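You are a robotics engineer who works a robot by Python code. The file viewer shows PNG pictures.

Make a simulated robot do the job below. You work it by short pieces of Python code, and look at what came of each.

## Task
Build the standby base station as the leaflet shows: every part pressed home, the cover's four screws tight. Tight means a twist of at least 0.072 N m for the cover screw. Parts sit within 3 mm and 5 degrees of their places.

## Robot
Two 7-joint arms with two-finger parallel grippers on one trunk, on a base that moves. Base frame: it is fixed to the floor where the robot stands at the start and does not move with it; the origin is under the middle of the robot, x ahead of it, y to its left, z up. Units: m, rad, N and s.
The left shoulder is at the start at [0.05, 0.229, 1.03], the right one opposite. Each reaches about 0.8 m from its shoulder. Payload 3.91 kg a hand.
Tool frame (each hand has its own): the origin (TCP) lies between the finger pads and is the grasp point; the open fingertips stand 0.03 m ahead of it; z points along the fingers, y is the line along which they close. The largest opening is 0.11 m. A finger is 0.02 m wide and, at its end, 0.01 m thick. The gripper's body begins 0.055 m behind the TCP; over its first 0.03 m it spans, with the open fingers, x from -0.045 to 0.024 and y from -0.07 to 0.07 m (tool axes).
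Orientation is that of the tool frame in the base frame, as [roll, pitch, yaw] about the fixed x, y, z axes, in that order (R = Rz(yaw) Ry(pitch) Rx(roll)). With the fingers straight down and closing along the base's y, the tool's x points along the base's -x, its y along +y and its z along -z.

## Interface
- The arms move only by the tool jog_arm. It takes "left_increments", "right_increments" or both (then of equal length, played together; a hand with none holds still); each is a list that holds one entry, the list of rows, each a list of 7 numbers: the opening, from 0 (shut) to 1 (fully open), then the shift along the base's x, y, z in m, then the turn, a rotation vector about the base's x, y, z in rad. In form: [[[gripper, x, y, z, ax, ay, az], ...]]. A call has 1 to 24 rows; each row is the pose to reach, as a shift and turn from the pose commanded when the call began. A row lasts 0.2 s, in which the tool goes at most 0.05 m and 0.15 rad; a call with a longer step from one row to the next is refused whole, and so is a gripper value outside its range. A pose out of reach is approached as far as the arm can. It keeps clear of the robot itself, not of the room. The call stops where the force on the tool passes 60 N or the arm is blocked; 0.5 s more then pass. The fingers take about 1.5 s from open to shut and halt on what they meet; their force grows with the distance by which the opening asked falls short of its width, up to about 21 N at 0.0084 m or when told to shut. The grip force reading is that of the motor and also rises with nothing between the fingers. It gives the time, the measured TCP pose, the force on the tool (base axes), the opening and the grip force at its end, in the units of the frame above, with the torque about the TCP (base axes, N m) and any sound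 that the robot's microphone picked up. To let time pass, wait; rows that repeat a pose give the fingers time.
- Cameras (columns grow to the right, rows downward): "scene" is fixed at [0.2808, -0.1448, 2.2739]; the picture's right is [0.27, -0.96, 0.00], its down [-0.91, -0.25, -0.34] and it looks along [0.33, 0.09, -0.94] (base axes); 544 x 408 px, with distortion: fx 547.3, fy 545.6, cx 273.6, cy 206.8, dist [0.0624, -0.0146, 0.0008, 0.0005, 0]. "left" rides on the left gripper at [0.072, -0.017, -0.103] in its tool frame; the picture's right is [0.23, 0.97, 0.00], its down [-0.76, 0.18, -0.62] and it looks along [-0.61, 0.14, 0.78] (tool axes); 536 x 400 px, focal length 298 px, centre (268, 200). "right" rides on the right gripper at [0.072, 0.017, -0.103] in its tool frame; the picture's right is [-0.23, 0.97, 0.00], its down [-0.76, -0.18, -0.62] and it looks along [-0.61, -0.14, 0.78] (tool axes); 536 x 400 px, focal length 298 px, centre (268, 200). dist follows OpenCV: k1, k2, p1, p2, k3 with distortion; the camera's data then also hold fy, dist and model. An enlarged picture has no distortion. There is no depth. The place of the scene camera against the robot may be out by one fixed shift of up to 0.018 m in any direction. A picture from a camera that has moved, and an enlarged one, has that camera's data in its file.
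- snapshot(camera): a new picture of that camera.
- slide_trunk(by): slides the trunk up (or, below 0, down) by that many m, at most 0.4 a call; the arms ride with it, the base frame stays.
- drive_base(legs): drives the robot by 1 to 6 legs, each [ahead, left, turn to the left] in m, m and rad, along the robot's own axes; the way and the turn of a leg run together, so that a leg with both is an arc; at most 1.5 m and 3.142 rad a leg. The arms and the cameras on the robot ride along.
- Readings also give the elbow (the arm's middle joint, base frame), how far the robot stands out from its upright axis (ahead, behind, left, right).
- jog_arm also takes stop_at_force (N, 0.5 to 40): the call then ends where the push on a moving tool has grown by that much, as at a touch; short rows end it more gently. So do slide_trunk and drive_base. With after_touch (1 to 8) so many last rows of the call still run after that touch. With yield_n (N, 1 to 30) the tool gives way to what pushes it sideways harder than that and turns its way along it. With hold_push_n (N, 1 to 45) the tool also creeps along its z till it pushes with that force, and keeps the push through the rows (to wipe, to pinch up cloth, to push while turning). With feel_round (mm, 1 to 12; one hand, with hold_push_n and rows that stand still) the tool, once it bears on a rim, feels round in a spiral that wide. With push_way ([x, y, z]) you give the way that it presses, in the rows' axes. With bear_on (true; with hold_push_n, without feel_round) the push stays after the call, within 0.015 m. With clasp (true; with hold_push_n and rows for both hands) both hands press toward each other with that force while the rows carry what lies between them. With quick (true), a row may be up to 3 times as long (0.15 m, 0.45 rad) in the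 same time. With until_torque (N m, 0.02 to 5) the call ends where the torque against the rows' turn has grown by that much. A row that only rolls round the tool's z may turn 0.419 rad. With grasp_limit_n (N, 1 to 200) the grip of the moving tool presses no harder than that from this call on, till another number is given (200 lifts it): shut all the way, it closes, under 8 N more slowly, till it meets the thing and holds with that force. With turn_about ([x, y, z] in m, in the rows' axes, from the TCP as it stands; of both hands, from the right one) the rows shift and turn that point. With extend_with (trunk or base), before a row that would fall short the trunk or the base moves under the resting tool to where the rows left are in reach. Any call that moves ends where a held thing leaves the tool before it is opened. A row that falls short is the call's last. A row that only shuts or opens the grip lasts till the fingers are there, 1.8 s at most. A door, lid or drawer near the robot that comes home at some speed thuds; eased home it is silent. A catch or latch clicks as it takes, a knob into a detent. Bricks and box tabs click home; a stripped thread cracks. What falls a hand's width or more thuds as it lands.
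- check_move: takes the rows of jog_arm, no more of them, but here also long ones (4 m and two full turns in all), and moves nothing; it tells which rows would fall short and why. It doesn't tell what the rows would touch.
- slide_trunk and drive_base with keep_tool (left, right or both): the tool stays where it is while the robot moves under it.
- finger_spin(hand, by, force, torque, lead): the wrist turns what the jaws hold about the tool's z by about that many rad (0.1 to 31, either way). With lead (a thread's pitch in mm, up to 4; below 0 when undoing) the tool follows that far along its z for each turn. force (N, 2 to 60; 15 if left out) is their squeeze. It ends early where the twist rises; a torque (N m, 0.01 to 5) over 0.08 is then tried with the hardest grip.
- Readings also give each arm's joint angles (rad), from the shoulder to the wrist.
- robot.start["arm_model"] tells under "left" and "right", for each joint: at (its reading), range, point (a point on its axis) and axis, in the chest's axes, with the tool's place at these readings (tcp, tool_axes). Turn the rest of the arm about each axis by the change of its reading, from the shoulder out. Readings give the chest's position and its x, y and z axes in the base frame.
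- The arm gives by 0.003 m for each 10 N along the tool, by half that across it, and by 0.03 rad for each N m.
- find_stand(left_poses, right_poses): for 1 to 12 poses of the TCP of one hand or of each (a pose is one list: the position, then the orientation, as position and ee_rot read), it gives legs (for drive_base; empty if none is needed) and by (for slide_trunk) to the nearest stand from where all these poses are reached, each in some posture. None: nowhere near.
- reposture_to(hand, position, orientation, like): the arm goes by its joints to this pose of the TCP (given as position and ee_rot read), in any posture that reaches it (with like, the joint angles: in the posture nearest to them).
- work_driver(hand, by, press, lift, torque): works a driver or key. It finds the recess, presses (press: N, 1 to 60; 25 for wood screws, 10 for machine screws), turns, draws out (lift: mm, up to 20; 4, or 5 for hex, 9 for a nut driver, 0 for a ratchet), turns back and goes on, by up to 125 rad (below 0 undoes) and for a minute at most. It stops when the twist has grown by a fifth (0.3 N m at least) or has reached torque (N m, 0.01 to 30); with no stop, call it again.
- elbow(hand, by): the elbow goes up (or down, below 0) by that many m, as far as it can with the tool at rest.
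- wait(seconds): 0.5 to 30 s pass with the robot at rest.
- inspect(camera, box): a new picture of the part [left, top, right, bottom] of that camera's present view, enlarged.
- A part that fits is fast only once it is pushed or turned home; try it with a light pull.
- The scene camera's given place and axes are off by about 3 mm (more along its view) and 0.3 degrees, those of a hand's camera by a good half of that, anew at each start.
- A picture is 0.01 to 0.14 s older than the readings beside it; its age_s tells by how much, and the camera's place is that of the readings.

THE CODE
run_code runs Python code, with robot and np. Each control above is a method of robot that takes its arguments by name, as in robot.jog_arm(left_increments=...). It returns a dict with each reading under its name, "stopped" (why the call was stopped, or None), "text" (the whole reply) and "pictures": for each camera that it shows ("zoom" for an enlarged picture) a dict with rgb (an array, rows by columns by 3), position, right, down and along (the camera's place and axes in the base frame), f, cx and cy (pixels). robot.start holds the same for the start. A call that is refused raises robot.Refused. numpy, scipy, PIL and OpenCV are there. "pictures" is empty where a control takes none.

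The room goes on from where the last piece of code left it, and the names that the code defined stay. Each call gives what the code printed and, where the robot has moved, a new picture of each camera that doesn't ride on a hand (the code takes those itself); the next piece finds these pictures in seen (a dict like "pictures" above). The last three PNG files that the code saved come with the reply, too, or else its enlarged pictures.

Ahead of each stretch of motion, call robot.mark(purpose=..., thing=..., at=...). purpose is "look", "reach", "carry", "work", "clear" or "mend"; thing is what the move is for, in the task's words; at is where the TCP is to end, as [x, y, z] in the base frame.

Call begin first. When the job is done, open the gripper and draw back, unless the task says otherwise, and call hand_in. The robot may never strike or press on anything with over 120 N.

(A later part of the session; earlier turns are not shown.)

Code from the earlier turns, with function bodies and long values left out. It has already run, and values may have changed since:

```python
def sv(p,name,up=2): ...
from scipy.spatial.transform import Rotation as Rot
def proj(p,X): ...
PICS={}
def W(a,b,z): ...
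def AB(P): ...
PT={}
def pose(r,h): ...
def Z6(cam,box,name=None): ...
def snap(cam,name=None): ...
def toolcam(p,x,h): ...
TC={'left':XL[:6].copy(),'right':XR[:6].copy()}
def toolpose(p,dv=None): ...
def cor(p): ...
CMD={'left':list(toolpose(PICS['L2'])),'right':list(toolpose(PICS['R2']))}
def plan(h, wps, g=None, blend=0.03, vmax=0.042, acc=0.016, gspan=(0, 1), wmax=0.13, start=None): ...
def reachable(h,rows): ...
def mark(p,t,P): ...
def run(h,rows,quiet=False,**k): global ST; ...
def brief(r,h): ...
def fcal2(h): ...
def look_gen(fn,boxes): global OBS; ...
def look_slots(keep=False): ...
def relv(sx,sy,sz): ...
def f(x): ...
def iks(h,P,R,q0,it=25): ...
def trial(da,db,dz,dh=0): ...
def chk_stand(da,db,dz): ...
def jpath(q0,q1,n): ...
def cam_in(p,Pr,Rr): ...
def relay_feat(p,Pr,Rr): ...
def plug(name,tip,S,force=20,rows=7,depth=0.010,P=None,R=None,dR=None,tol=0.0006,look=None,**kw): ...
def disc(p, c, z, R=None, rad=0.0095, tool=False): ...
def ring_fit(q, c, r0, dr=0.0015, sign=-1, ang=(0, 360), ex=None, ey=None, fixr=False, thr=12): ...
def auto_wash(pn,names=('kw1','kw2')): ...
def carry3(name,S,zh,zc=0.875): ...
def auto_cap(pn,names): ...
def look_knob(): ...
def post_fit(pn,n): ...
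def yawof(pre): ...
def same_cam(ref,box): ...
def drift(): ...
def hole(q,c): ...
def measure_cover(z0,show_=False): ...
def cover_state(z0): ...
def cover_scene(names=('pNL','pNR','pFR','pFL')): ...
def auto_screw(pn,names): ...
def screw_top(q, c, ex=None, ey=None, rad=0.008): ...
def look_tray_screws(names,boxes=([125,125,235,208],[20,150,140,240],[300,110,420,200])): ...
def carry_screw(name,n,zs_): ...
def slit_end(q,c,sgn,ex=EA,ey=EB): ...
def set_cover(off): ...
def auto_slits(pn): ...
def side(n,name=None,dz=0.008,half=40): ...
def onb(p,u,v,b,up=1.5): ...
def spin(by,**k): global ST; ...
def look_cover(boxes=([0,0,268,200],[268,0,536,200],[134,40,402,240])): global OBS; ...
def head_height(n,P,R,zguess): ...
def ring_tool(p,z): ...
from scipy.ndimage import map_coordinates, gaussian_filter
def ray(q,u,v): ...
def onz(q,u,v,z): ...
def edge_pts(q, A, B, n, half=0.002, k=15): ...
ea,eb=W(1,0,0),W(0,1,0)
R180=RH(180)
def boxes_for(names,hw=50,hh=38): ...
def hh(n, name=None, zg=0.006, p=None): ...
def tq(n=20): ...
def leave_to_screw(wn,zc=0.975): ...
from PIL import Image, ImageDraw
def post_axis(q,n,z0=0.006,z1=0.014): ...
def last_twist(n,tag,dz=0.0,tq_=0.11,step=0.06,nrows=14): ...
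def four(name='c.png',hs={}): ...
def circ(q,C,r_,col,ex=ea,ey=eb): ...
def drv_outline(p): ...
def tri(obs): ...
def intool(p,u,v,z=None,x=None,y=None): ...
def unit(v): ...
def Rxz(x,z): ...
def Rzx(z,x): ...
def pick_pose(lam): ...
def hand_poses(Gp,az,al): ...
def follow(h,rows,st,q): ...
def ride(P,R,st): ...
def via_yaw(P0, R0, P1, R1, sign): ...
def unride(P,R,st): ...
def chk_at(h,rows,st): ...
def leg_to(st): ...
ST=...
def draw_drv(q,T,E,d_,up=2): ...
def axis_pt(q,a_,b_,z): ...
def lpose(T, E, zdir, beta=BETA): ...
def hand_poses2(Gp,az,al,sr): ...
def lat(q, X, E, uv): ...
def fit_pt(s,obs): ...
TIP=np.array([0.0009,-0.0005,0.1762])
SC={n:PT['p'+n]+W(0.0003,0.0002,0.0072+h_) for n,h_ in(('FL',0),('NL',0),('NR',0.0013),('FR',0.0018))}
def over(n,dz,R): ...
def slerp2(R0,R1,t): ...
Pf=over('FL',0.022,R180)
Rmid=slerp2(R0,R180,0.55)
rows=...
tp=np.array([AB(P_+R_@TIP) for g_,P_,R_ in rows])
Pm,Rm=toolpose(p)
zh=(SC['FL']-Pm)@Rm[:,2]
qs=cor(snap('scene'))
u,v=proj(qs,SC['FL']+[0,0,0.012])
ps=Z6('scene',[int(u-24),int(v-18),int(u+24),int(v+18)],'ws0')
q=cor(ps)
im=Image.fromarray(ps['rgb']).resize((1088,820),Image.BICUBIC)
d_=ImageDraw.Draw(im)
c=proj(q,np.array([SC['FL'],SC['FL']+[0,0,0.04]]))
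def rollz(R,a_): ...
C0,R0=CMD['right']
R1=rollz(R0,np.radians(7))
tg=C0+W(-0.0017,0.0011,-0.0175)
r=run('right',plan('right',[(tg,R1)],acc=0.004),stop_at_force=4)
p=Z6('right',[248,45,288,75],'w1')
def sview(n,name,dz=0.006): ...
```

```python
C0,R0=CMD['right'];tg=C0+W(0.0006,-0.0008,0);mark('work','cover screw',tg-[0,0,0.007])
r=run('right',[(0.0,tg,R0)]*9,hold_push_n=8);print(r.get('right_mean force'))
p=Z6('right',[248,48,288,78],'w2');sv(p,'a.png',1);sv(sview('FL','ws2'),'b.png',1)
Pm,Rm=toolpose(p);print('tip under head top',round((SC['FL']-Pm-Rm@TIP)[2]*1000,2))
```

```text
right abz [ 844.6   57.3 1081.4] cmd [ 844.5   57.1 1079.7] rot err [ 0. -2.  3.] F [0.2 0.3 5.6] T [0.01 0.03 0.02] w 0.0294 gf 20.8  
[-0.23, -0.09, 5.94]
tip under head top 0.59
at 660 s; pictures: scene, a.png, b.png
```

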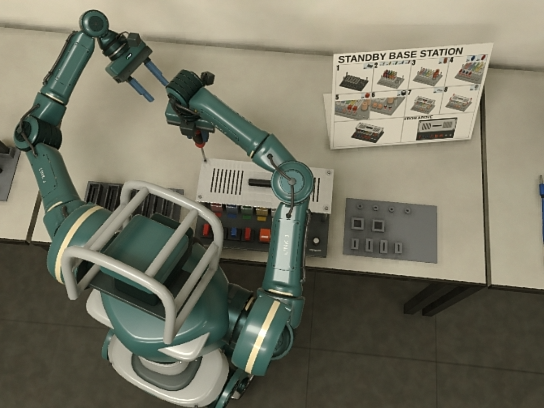

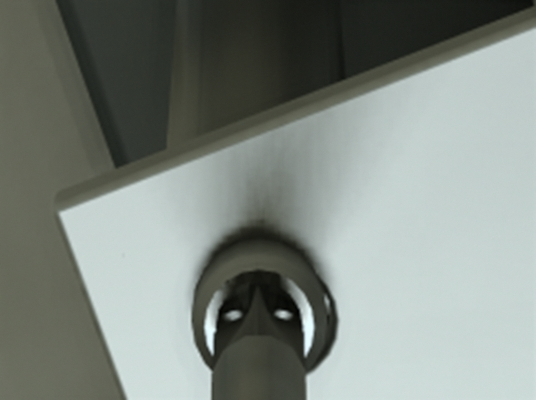

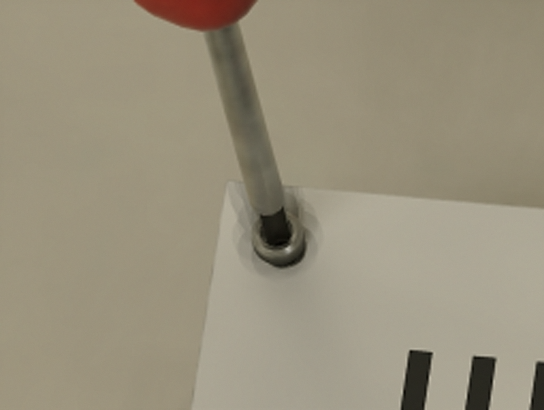

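```python
def drive(n,tot,step,tq_=0.12,press=10,tag='t'):
    C0,R0=CMD['right'];Rm0=pose(ST,'right')[1];mark('work','cover screw',pose(ST,'right')[0]);N=int(np.ceil(abs(tot)/step-1e-9))
    rows=[(0.0,C0,rollz(R0,tot*k/N)) for k in range(1,N+1)];q7=ST['right_joint angles'][6]
    r=run('right',rows,hold_push_n=press,until_torque=tq_,quiet=True)
    if r['stopped']: CMD['right']=list(pose(r,'right'))
    brief(r,'right');print('rolled',round(r['right_joint angles'][6]-q7,3),'q7',r['right_joint angles'][6],'t',r['time'])
    return r
pa=sview('FL','ws2')
r=drive('FL',0.72,0.03)
p=Z6('right',[248,48,288,78],'w3');sv(p,'a.png',1);sv(sview('FL','ws3'),'b.png',1)
Pm,Rm=toolpose(p);print('tip under head top',round((SC['FL']-Pm-Rm@TIP)[2]*1000,2))
```

```text
right abz [ 844.4   57.3 1081.4] cmd [ 844.4   57.3 1081.4] rot err [0. 0. 0.] F [ 0.5 -1.4  1.2] T [-0.04  0.02  0.  ] w 0.0294 gf 21.1 STOP stopped in row 7 (right hand): the torque grew by the amount asked; the commanded pose is now the measured one 
rolled 0.151 q7 1.292 t 662.2
tip under head top 1.23
at 662 s; pictures: scene, a.png, b.png
```

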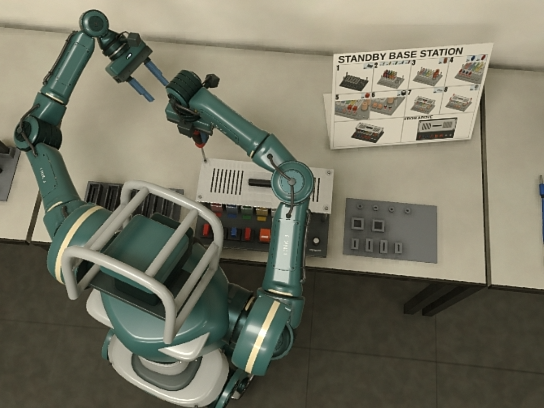

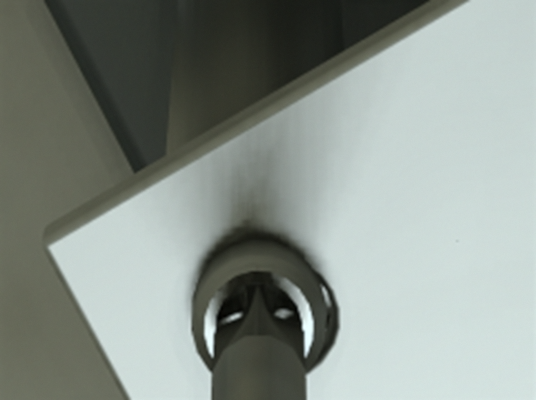

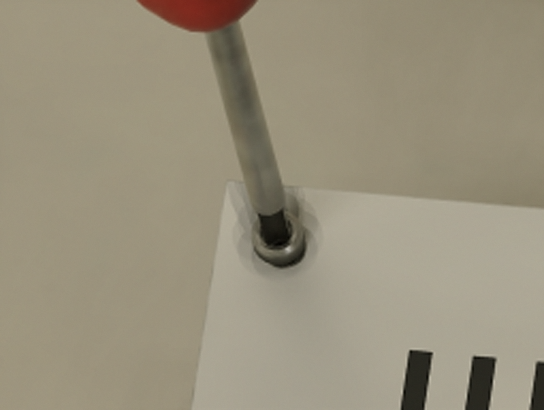

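```python
e_t=intool(PICS['w2'],258,318,z=0.1753);print('engaged head in tool',np.round(e_t*1000,2));TIP=np.array([e_t[0],e_t[1],0.1762])
def hop(n,roll,zc=0.03,dz=0.02):
    C0,R0=CMD['right'];R1=rollz(R180,roll);Pf=over(n,dz,R1);mark('reach','cover screw',over(n,-0.001,R1))
    zt=SC[n][2]+zc+TIP[2]
    rows=plan('right',[(np.r_[C0[:2],zt],R0),(np.r_[Pf[:2],zt],R1),(Pf,R1)],blend=[0.016,0.012],acc=0.009,vmax=0.036)
    print([tuple(np.round(AB(P_+R_@TIP)*1000).astype(int).tolist()) for g_,P_,R_ in rows])
    r=run('right',rows);print(r['right_joint angles'])
    return Z6('right',[248,50,288,80],'h'+n)
p=hop('NL',np.radians(-3),zc=0.024);sv(p,'a.png',2)
sv(sview('FL','ws4',0),'b.png',1);sv(sview('NL','ws5'),'c.png',1)
```

```text
engaged head in tool [  1.52  -0.52 175.3 ]
[(846, 58, 909), (845, 58, 921), (833, 58, 930), (814, 58, 930), (788, 58, 930), (766, 57, 930), (753, 57, 930), (745, 57, 929), (743, 57, 926)]
right abz [ 742.3   55.2 1100.4] cmd [ 741.1   56.8 1102.2] rot err [ 0.  2. -5.] F [ 0.5  0.4 -0.4] T [ 0.01 -0.   -0.02] w 0.0294 gf 20.9  
[1.974, -0.061, -1.405, 1.567, -1.162, 1.698, 1.307]
at 664 s; pictures: scene, a.png, b.png, c.png
```

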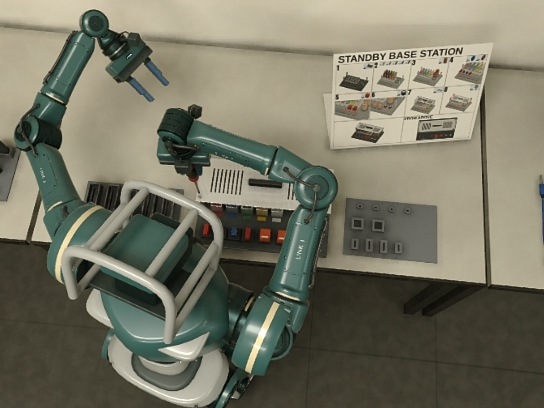

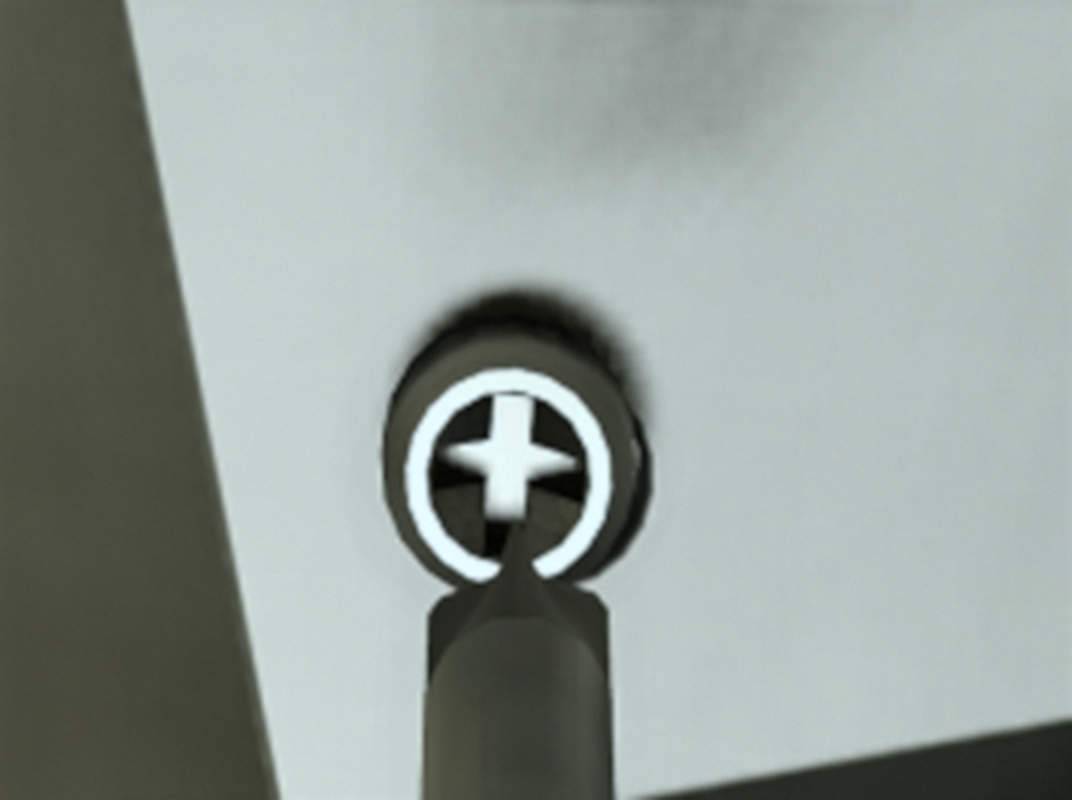

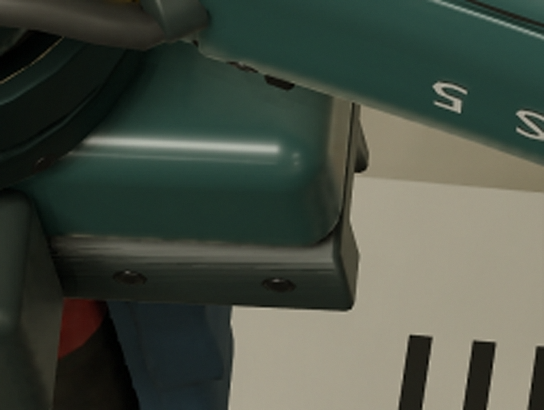

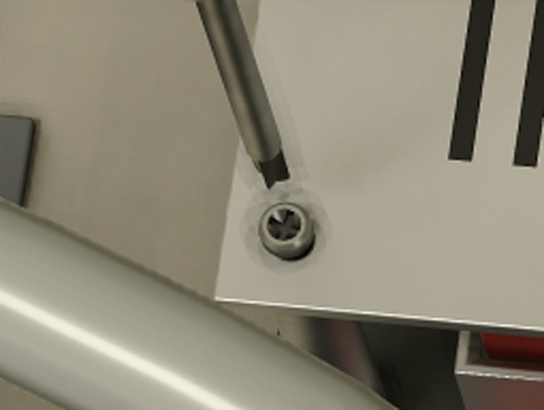

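```python
def head_off(n,p,uv):
    Pm,Rm=toolpose(p);zh=(SC[n]-Pm)@Rm[:,2];X=intool(p,uv[0],uv[1],z=zh);d=Rm@(X-TIP);print('to go',np.round(AB(d)*1000,2));return d
def ring_uv(n,p,guess=None):
    # the head's ring by its far half, which the bit does not hide
    Pm,Rm=toolpose(p);q=toolcam(p,TC['right'],'right');zh=(SC[n]-Pm)@Rm[:,2];g=gaussian_filter(p['rgb'].astype(float).mean(2),0.8);best=None
    th=np.radians(np.arange(-115,116,6))+0.23;U_=np.c_[np.cos(th),np.sin(th),0*th]
    for dx in np.arange(-0.003,0.00301,0.0001):
        for dy in np.arange(-0.003,0.00301,0.0001):
            C=np.array([TIP[0]+dx,TIP[1]+dy,zh]);v=[map_coordinates(g,proj(q,C+r_*U_)[:,::-1].T,order=1) for r_ in(0.00255,0.0030,0.0034,0.0039)]
            s=np.mean(np.tanh((v[1]-v[0])/25)+np.tanh((v[2]-v[3])/25))
            if best is None or s>best[0]: best=(s,C)
    uv=proj(q,best[1]);print('ring',np.round(uv,1),round(best[0],2));return uv
def lower(n,p,uv,ang):
    d=head_off(n,p,uv);C0,R0=CMD['right'];tg=C0+d*[0.55,0.55,1]+[0,0,0.0035]
    r=run('right',plan('right',[(tg,rollz(R0,np.radians(ang)))],acc=0.004),stop_at_force=4)
    return Z6('right',[248,50,288,80],'l'+n)
print(ring_uv('NL',p))
p=lower('NL',p,(508/2-0.25,477/2-0.25),3.5);uv=ring_uv('NL',p);d=head_off('NL',p,uv);sv(p,'a.png',2)
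```

```text
ring [254.7 235.7] 2.0
[254.7456 235.7404]
to go [ -1.71   0.66 -18.82]
right abz [ 740.    57.1 1085.8] cmd [ 740.2   57.1 1086.9] rot err [2. 3. 1.] F [-0.3  0.2 -1.3] T [0.02 0.01 0.  ] w 0.0294 gf 20.9  
ring [250.4 256.2] 1.38
to go [ 0.99  0.3  -4.09]
at 666 s; pictures: scene, a.png
```

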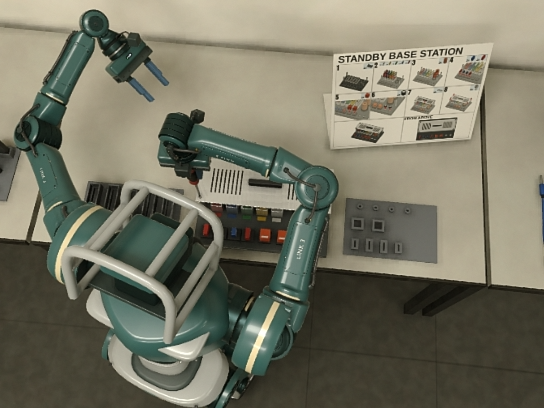

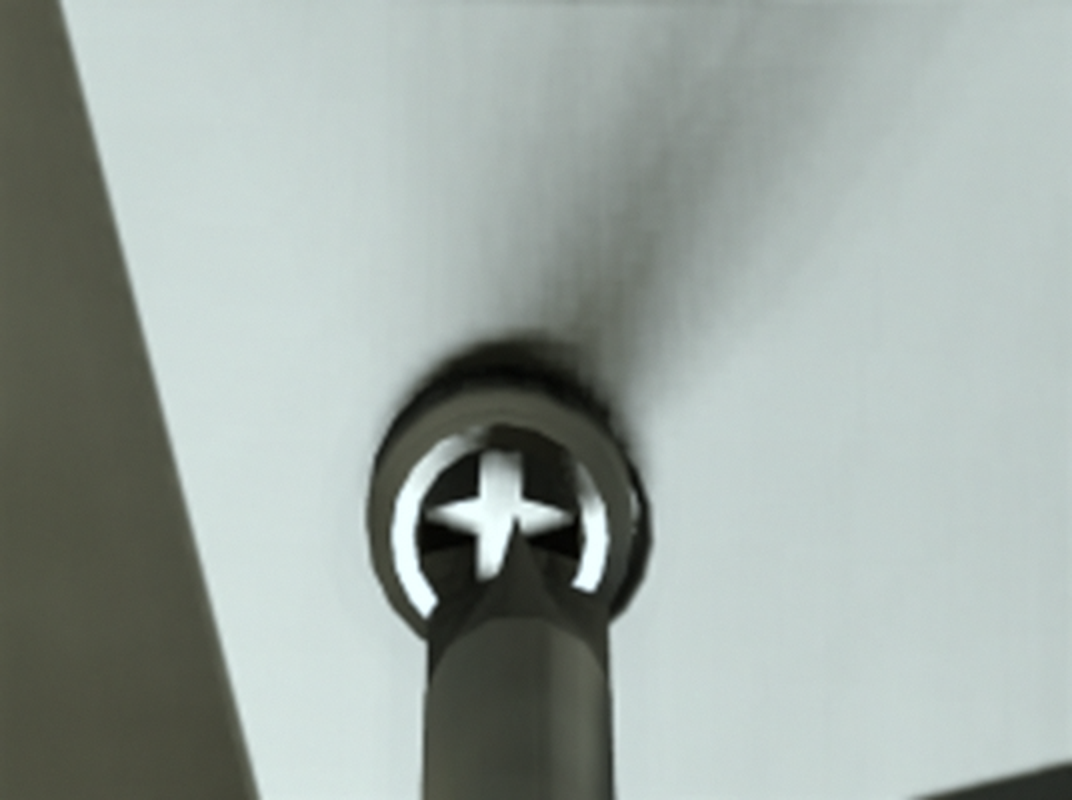

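```python
def press_in(n,d,tag):
    C0,R0=CMD['right'];tg=C0+d*[0.7,0.7,0];mark('work','cover screw',tg-[0,0,0.006])
    r=run('right',[(0.0,tg,R0)]*9,hold_push_n=8)
    p=Z6('right',[248,48,288,78],tag);Pm,Rm=toolpose(p);dep=(SC[n]-Pm-Rm@TIP)[2]*1000;print('mean F',r.get('right_mean force'),'tip under head top',round(dep,2));return p,dep
d=head_off('NL',p,(249.3,268.2))
p0,dep=press_in('NL',d,'pNL0')
if dep>-0.6:
    r=drive('NL',0.72,0.03)
p=Z6('right',[248,48,288,78],'pNL1');Image.fromarray(np.hstack([p0['rgb'],p['rgb']])).save('a.png');sv(sview('NL','ws6'),'b.png',1)
```

```text
to go [ 0.26  0.55 -4.09]
right abz [ 740.8   56.9 1081.2] cmd [ 740.4   57.5 1079.1] rot err [2. 1. 1.] F [ 0.1 -0.4  6.9] T [-0.05 -0.03  0.01] w 0.0294 gf 21.3  
mean F [0.1, -0.2, 6.28] tip under head top 0.97
right abz [ 741.3   57.2 1081.2] cmd [ 741.3   57.2 1081.2] rot err [0. 0. 0.] F [ 0.4 -0.3 -1. ] T [-0.01 -0.02  0.06] w 0.0294 gf 20.5 STOP stopped in row 8 (right hand): the torque grew by the amount asked; the commanded pose is now the measured one 
rolled 0.19 q7 1.569 t 670.4
at 670 s; pictures: scene, a.png, b.png
```

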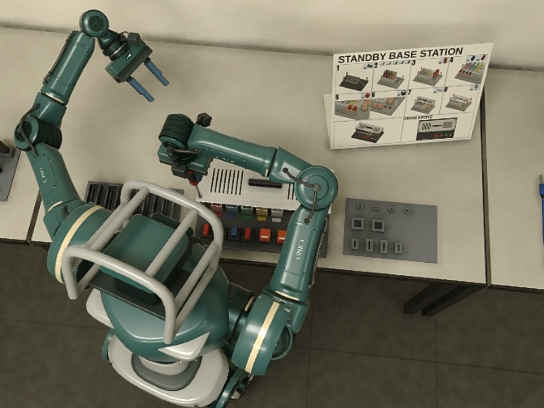

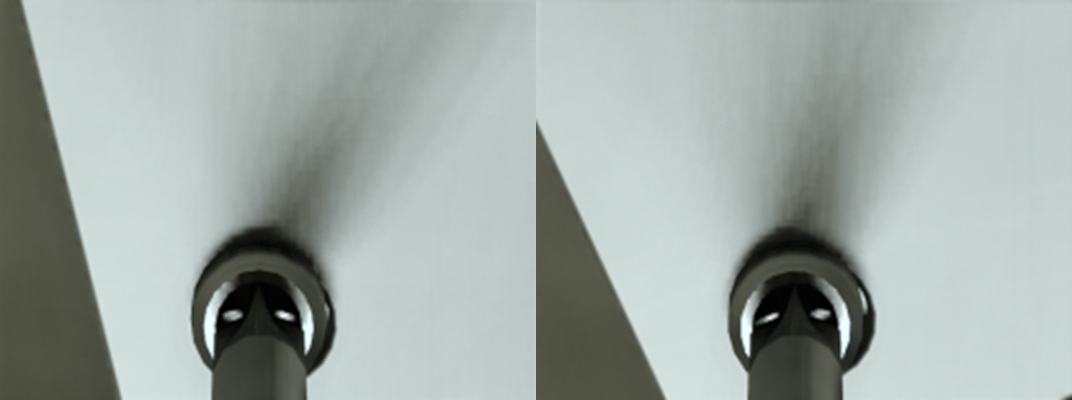

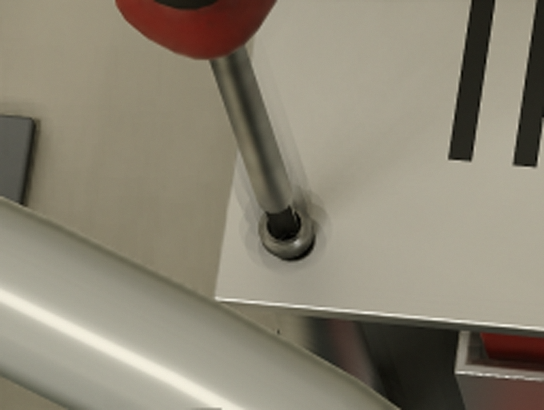

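```python
C0,R0=CMD['right'];R1=rollz(R180,-np.pi+np.radians(0));Pf=over('NR',0.02,R1);zt=0.922+0.02+TIP[2]
Rmid=via_yaw(C0,R0,Pf,R1,1);Pmid=(C0+Pf)/2
rows=plan('right',[(np.r_[C0[:2],zt-0.012],R0),(np.r_[Pmid[:2],zt],Rmid),(np.r_[Pf[:2],zt-0.008],R1),(Pf,R1)],blend=[0.014,0.05,0.01],acc=0.014,vmax=0.042,wmax=0.145)
print(len(rows),[tuple(np.round(AB(P_+R_@TIP)*1000).astype(int).tolist()) for g_,P_,R_ in rows[:5]+rows[5::4]]);print(reachable('right',rows))
stn=(*AB(ST['chest position']),-19.1);print(follow('right',rows,stn,np.array(ST['right_joint angles'])))
print(max(Rot.from_matrix(a_[2]@b_[2].T).magnitude() for a_,b_ in zip(rows[1:],rows[:-1])))
```

```text
29 [(743, 58, 912), (743, 51, 929), (743, 45, 931), (743, 34, 932), (743, 21, 933), (743, 8, 934), (743, -45, 937), (742, -99, 940), (742, -153, 940), (742, -208, 937), (742, -262, 935)]
right hand would fall short: row 22, 23, 24 (row 22: joint 3, 7 at its end (1 is at the shoulder); short by 0.002 m and 0.611 rad; another posture of the arm reaches the last pose; with extend_with the robot looks for a place from which the rows are in reach)
(array([ 2.1031,  0.8215, -1.7035,  1.7895, -1.1608,  1.7449, -2.495 ]), (0.24, 6, 26), np.float64(0.0))
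0.13593904091737116
at 670 s; pictures: scene
```

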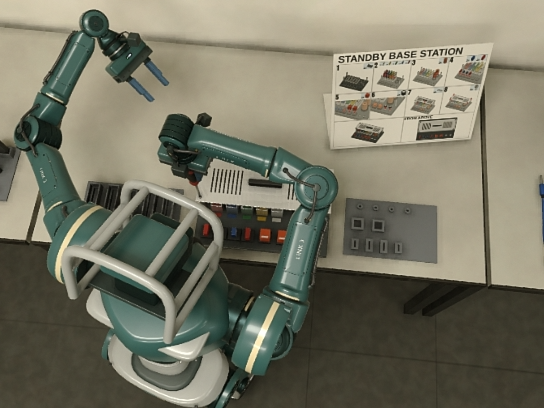

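```python
def rel(h,rows):
    P0,R0=CMD[h];out=[];prev=np.zeros(3)
    for g,P,R in rows:
        v=Rot.from_matrix(R@R0.T).as_rotvec();an=np.linalg.norm(v)
        if an>1e-6: v=min((v/an*(an+k*2*np.pi) for k in(-1,0,1)),key=lambda w:np.linalg.norm(w-prev))
        prev=v;out.append([float(np.clip(g,0,1)),*map(float,P-P0),*map(float,v)])
    return out
C0,R0=CMD['right'];R1=rollz(R180,np.radians(-112));Pf=over('NR',0.02,R1);zt=0.935+TIP[2]
rows=plan('right',[(np.r_[C0[:2],zt],R0),(np.r_[Pf[:2],zt+0.003],R1),(Pf,R1)],blend=[0.018,0.01],acc=0.012,vmax=0.042,wmax=0.14)
print(len(rows),[tuple(np.round(AB(P_+R_@TIP)*1000).astype(int).tolist()) for g_,P_,R_ in rows[:4]+rows[4::3]]);t=reachable('right',rows);print(t)
assert t.startswith('every')
mark('reach','cover screw',over('NR',-0.001,R1));r=run('right',rows);print(r['right_joint angles'])
p=Z6('right',[248,50,288,80],'hNR');sv(p,'a.png',2);print(ring_uv('NR',p));four('b.png')
```

```text
23 [(743, 58, 911), (743, 56, 927), (743, 42, 935), (743, 33, 935), (743, 15, 935), (743, -40, 936), (743, -96, 936), (743, -151, 937), (743, -207, 937), (742, -262, 938), (742, -278, 927)]
every row is in reach
right abz [ 744.  -280.6 1102.4] cmd [ 743.5 -279.6 1103.6] rot err [ 4.  0. -0.] F [ 0.   0.6 -1.5] T [ 0.   -0.03  0.  ] w 0.0294 gf 20.9  
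[1.969, 0.831, -1.529, 1.784, -1.225, 1.833, -1.283]
ring [244.6 228.1] 1.28
[244.575  228.0918]
at 675 s; pictures: scene, a.png, b.png
```

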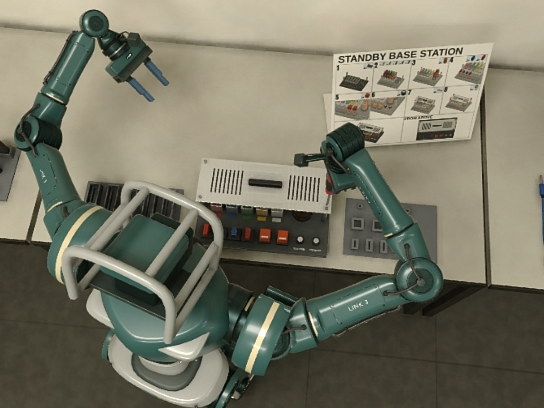

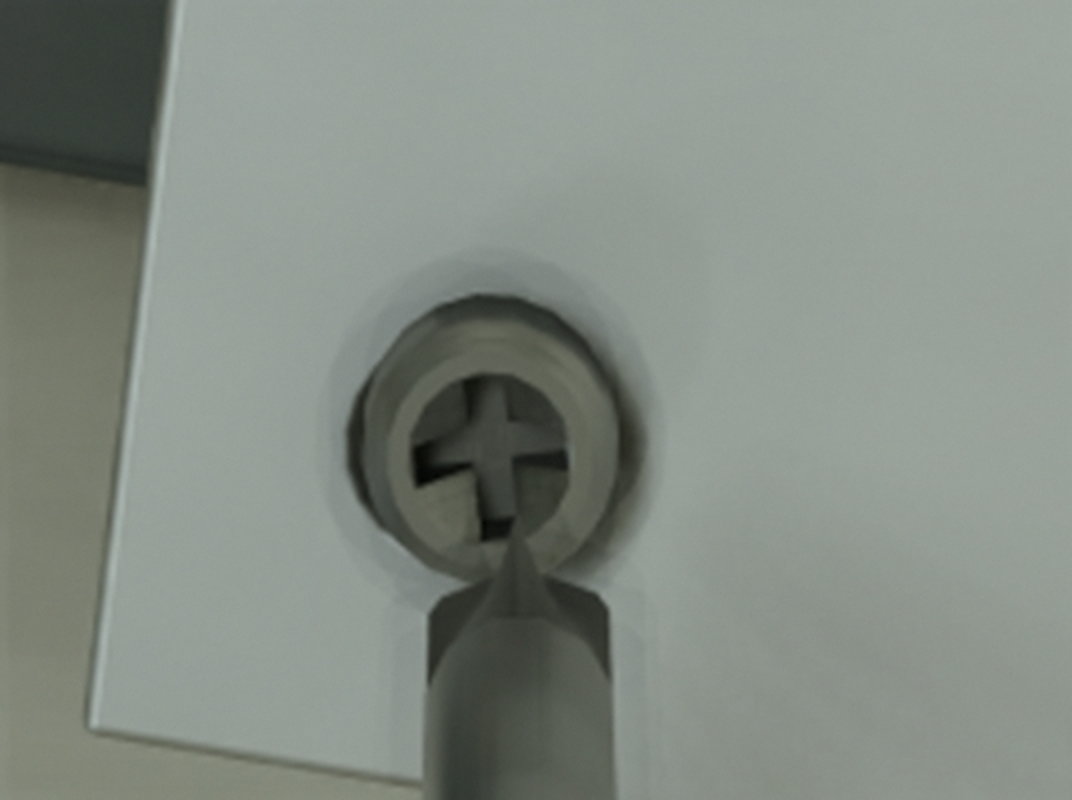

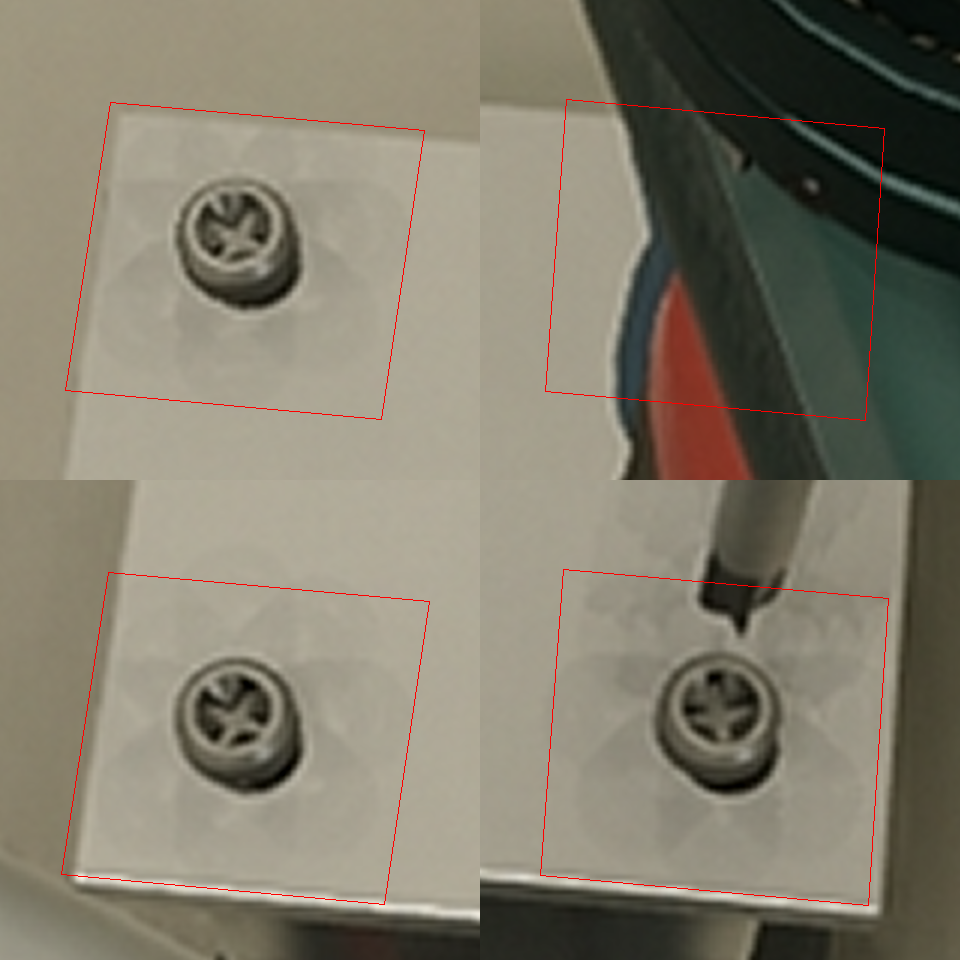

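```python
p=lower('NR',p,(491/2-0.25,458/2-0.25),-5.5);uv=ring_uv('NR',p);d=head_off('NR',p,uv);sv(p,'a.png',2)
```

```text
to go [ -0.72  -1.25 -19.06]
right abz [ 742.3 -280.1 1086.8] cmd [ 743.1 -280.3 1088. ] rot err [ 6.  0. -2.] F [ 0.3 -0.6  0. ] T [ 0.03 -0.02  0.  ] w 0.0294 gf 21.2  
ring [265.6 276.1] 0.82
to go [ 0.49  0.15 -2.63]
at 677 s; pictures: scene, a.png
```

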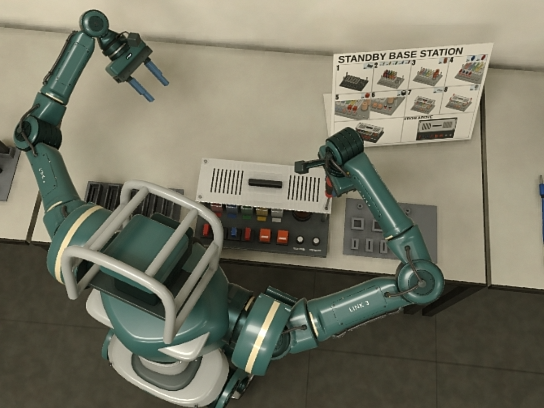

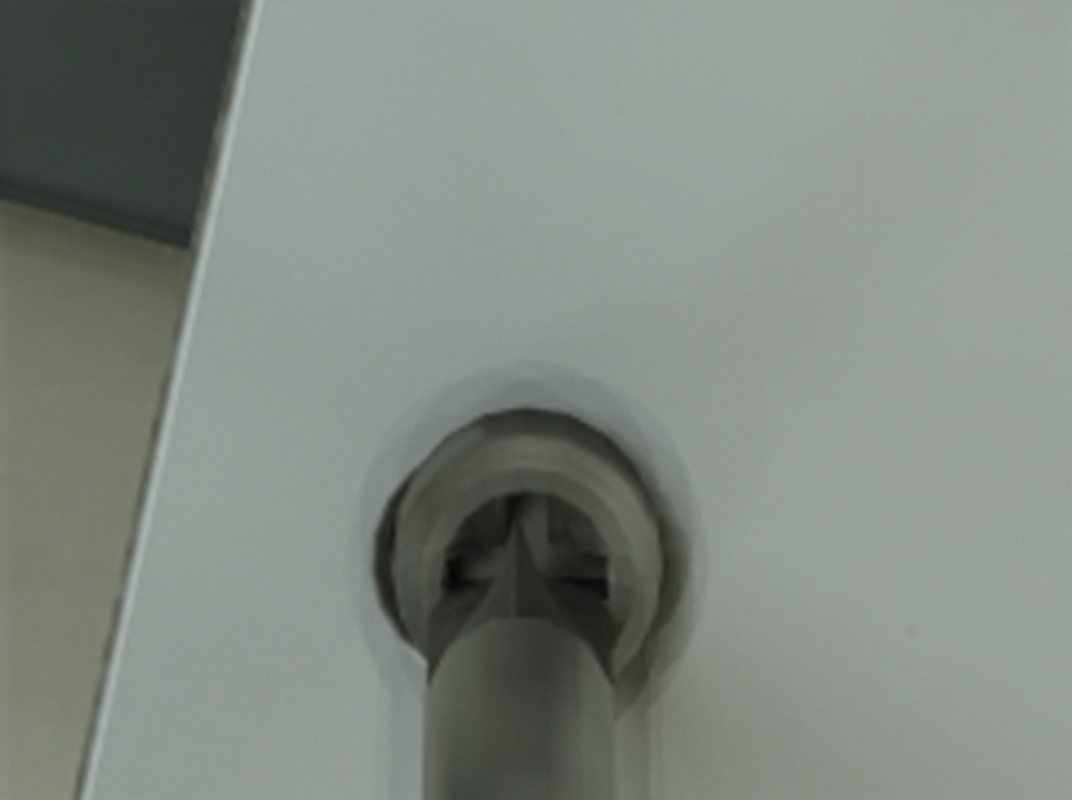

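```python
def drive(n,tot,step,tq_=0.12,press=10):
    C0,R0=CMD['right'];mark('work','cover screw',pose(ST,'right')[0]);N=int(np.ceil(abs(tot)/step-1e-9));q7=ST['right_joint angles'][6];done=0
    for i in range(0,N,24):
        C0,R0=CMD['right'];tw=C0+R0@TIP;k_=min(24,N-i)
        rows=[(0.0,tw-rollz(R0,tot*k/N)@TIP,rollz(R0,tot*k/N)) for k in range(1,k_+1)]
        r=run('right',rows,hold_push_n=press,until_torque=tq_,quiet=True)
        if r['stopped']: CMD['right']=list(pose(r,'right'))
        brief(r,'right')
        if r['stopped']: break
    print('rolled',round(r['right_joint angles'][6]-q7,3),'q7',r['right_joint angles'][6],'t',r['time'])
    return r
d=head_off('NR',p,(263.3,290.5))
p0,dep=press_in('NR',d,'pNR0')
if dep>-0.3:
    r=drive('NR',2.75-ST['right_joint angles'][6],0.115,tq_=0.05,press=8)
p=Z6('right',[248,48,288,78],'pNR1');Image.fromarray(np.hstack([p0['rgb'],p['rgb']])).save('a.png');sv(sview('NR','ws7'),'b.png',1)
```

```text
to go [ 0.57 -0.78 -2.64]
right abz [ 742.4 -280.3 1082.5] cmd [ 743.5 -280.8 1080.2] rot err [ 5. -3. -2.] F [-0.5  0.5  7.7] T [-0.06  0.13  0.02] w 0.0294 gf 21.0  
mean F [-0.64, -0.26, 6.19] tip under head top 0.91
right abz [ 739.3 -278.6 1082.1] cmd [ 740.8 -279.1 1079.2] rot err [ 1. -5.  1.] F [0.1 0.2 9.6] T [ 0.05  0.06 -0.02] w 0.0294 gf 20.7  
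right abz [ 742.3 -278.3 1082.9] cmd [ 742.6 -278.1 1080.4] rot err [ 6. -1.  2.] F [0.3 0.8 8.2] T [0.1  0.   0.02] w 0.0294 gf 21.1  
rolled 4.084 q7 2.71 t 687.3
at 687 s; pictures: scene, a.png, b.png
```

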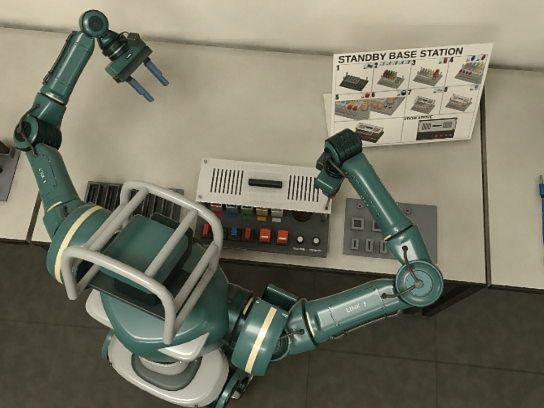

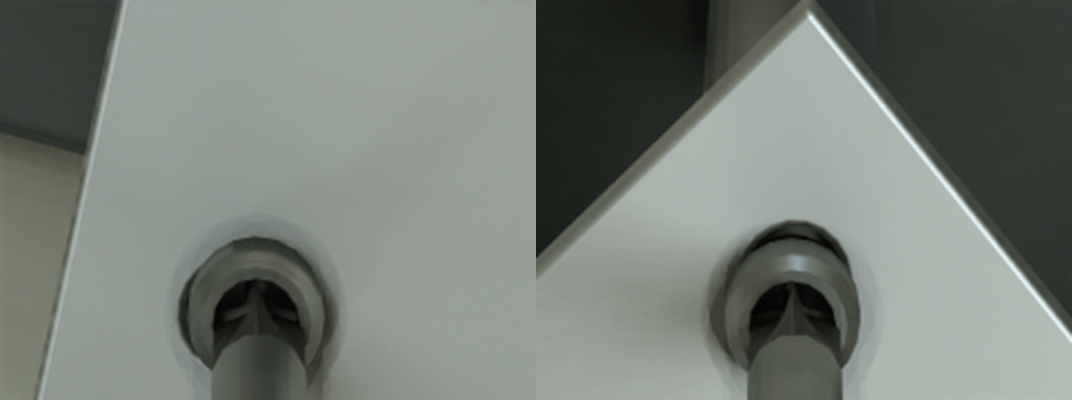

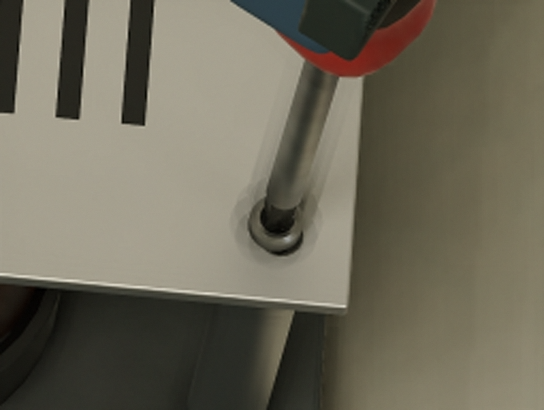

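```python
def rewind(n,quarters,tag):
    C0,R0=CMD['right'];zm=ST['right_position'][2];tot=-(quarters*np.pi/2+0.07);N=int(np.ceil(abs(tot)/0.41));tw=C0+R0@TIP;R1=rollz(R0,tot)
    P1=np.r_[(tw-R1@TIP)[:2],zm+0.0062];mark('work','cover screw',P1)
    rows=[(0.0,np.r_[C0[:2],zm+0.002],R0),(0.0,np.r_[C0[:2],zm+0.0062],R0),(0.0,P1,R0)]+[(0.0,P1,rollz(R0,tot*k/N)) for k in range(1,N+1)]
    r=run('right',rows);print('q7',r['right_joint angles'][6])
    p=Z6('right',[248,50,288,80],tag);uv=ring_uv(n,p);d=head_off(n,p,uv);return p,d
SC['NR'][2]-=0.0005
p,d=rewind('NR',3,'rNR1');sv(p,'a.png',2)
```

```text
right abz [ 743.5 -280.4 1086.1] cmd [ 743.9 -279.9 1089.1] rot err [ 2. -1. -4.] F [-0.7  0.6 -0.5] T [-0.   -0.02  0.04] w 0.0294 gf 21.6  
q7 -2.018
ring [269.7 263.3] 0.92
to go [ 0.02  0.99 -3.55]
at 691 s; pictures: scene, a.png
```

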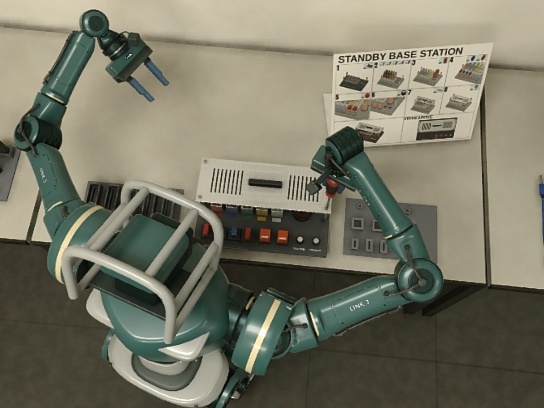

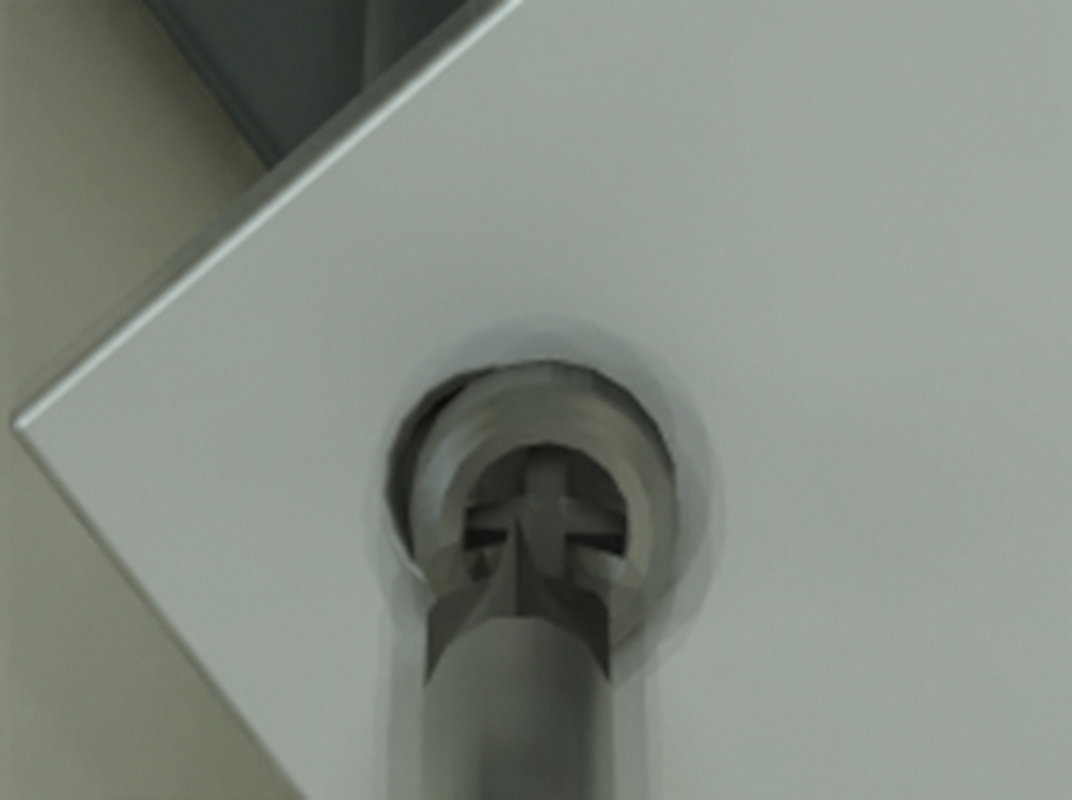

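```python
CMD['right'][0][2]=ST['right_position'][2]+0.0005
d=head_off('NR',p,(272.3,265.8))
p0,dep=press_in('NR',d,'pNR2')
if dep>-0.3:
    r=drive('NR',2.8-ST['right_joint angles'][6],0.1,tq_=0.045,press=8)
p=Z6('right',[248,48,288,78],'pNR3');Image.fromarray(np.hstack([p0['rgb'],p['rgb']])).save('a.png');sv(sview('NR','ws8'),'b.png',1)
```

```text
to go [ 0.26  1.03 -3.55]
right abz [ 742.4 -279.1 1082. ] cmd [ 744.1 -279.2 1079.4] rot err [ 3. -4. -6.] F [-1.7  0.4  8.5] T [ 0.01  0.08 -0.01] w 0.0294 gf 21.2  
mean F [-0.68, 0.62, 6.28] tip under head top 0.81
right abz [ 740.7 -280.1 1081.6] cmd [ 741.2 -280.  1079.3] rot err [ 2. -4.  0.] F [-0.3 -0.   7.6] T [0.06 0.12 0.  ] w 0.0294 gf 21.0  
right abz [ 742.  -278.1 1081.2] cmd [ 742.6 -277.4 1078.4] rot err [ 2.  1. -3.] F [-0.4 -0.2  9.2] T [-0.07  0.12  0.04] w 0.0294 gf 20.9  
right abz [ 741.8 -277.9 1081.2] cmd [ 742.8 -277.4 1079.2] rot err [-1. -1.  3.] F [ 0.1 -0.7  6.7] T [-0.05  0.11 -0.02] w 0.0294 gf 21.1  
rolled 4.77 q7 2.756 t 703.8
at 704 s; pictures: scene, a.png, b.png
```

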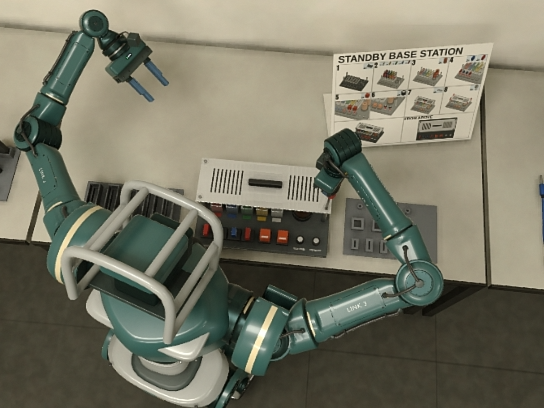

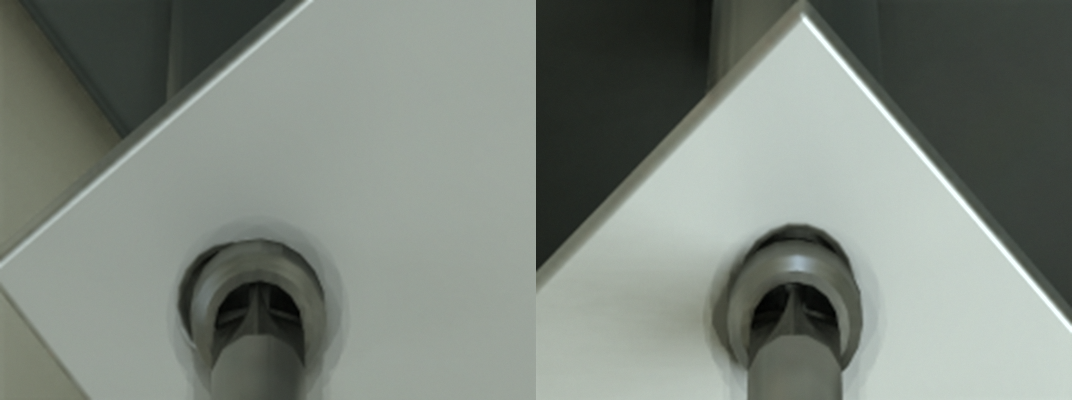

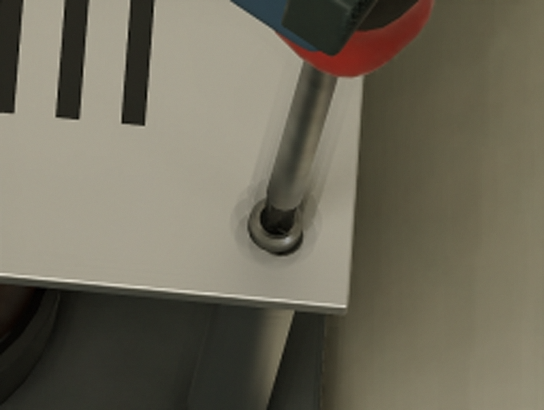

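```python
SC['NR'][2]-=0.0006
p,d=rewind('NR',3,'rNR2');sv(p,'a.png',2);CMD['right'][0][2]=ST['right_position'][2]+0.0005
```

```text
right abz [ 742.9 -279.9 1085.9] cmd [ 744.1 -279.2 1087.4] rot err [ 4. -2. -4.] F [ 1.   0.3 -0.5] T [ 0.01  0.02 -0.02] w 0.0294 gf 20.9  
q7 -1.979
ring [249.8 248.4] 0.92
to go [-1.51  0.56 -3.66]
at 707 s; pictures: scene, a.png
```

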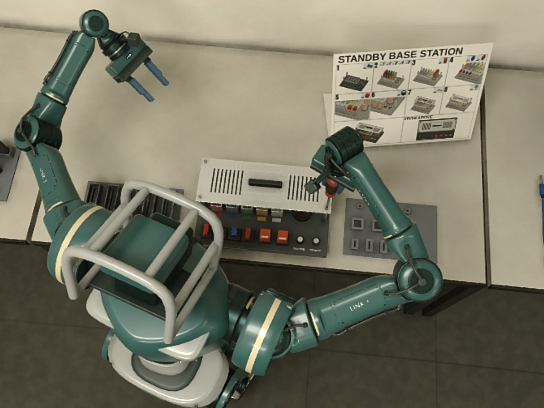

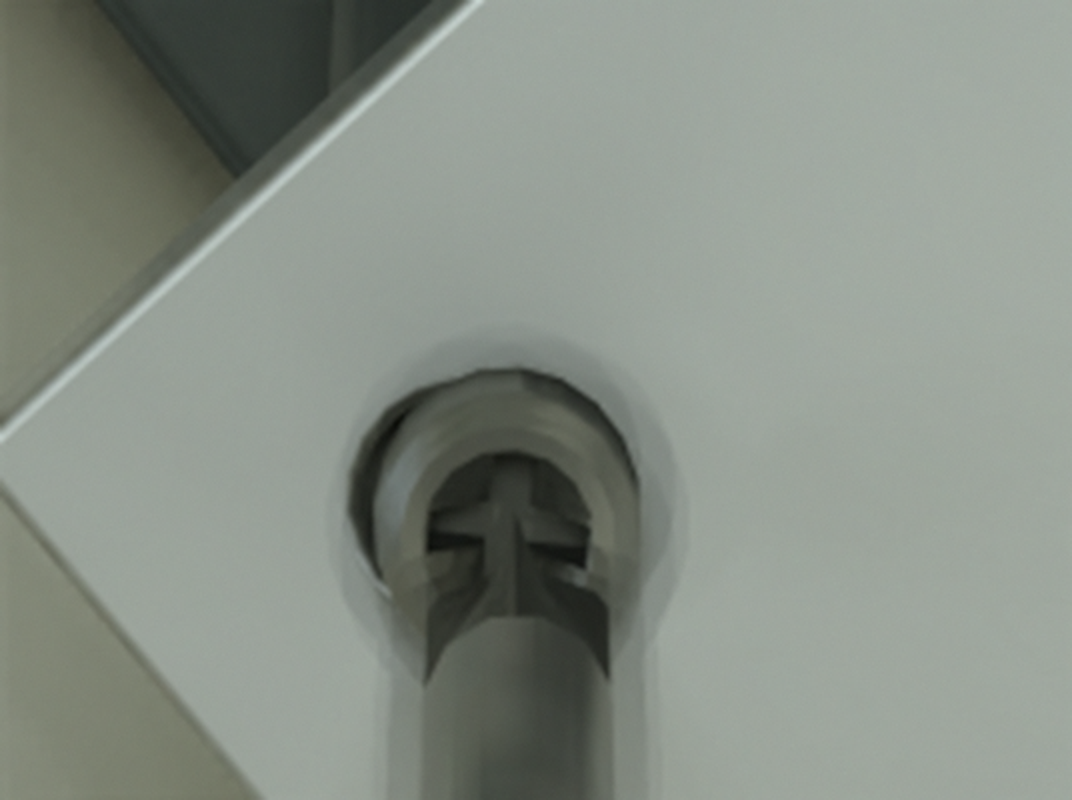

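```python
d=head_off('NR',p,(254.3,269.8));CMD['right'][1]=CMD['right'][1]
p0,dep=press_in('NR',d,'pNR4')
if dep>-0.3:
    r=drive('NR',2.8-ST['right_joint angles'][6],0.08,tq_=0.045,press=8)
p=Z6('right',[248,48,288,78],'pNR5');Image.fromarray(np.hstack([p0['rgb'],p['rgb']])).save('a.png');sv(sview('NR','ws9'),'b.png',1)
```

```text
to go [-0.27 -0.09 -3.66]
right abz [ 742.7 -280.  1081.2] cmd [ 743.9 -279.3 1079.1] rot err [ 3. -3. -8.] F [0.1 0.4 7.1] T [-0.03  0.06 -0.01] w 0.0294 gf 21.1  
mean F [-0.3, -0.09, 6.07] tip under head top 0.9
right abz [ 742.3 -280.5 1080.5] cmd [ 742.3 -280.5 1080.5] rot err [0. 0. 0.] F [-0.7  0.2 -0.5] T [ 0.08  0.02 -0.03] w 0.0294 gf 21.2 STOP stopped in row 15 (right hand): the torque grew by the amount asked; the commanded pose is now the measured on 
rolled 1.07 q7 -0.902 t 713.0
at 713 s; pictures: scene, a.png, b.png
```

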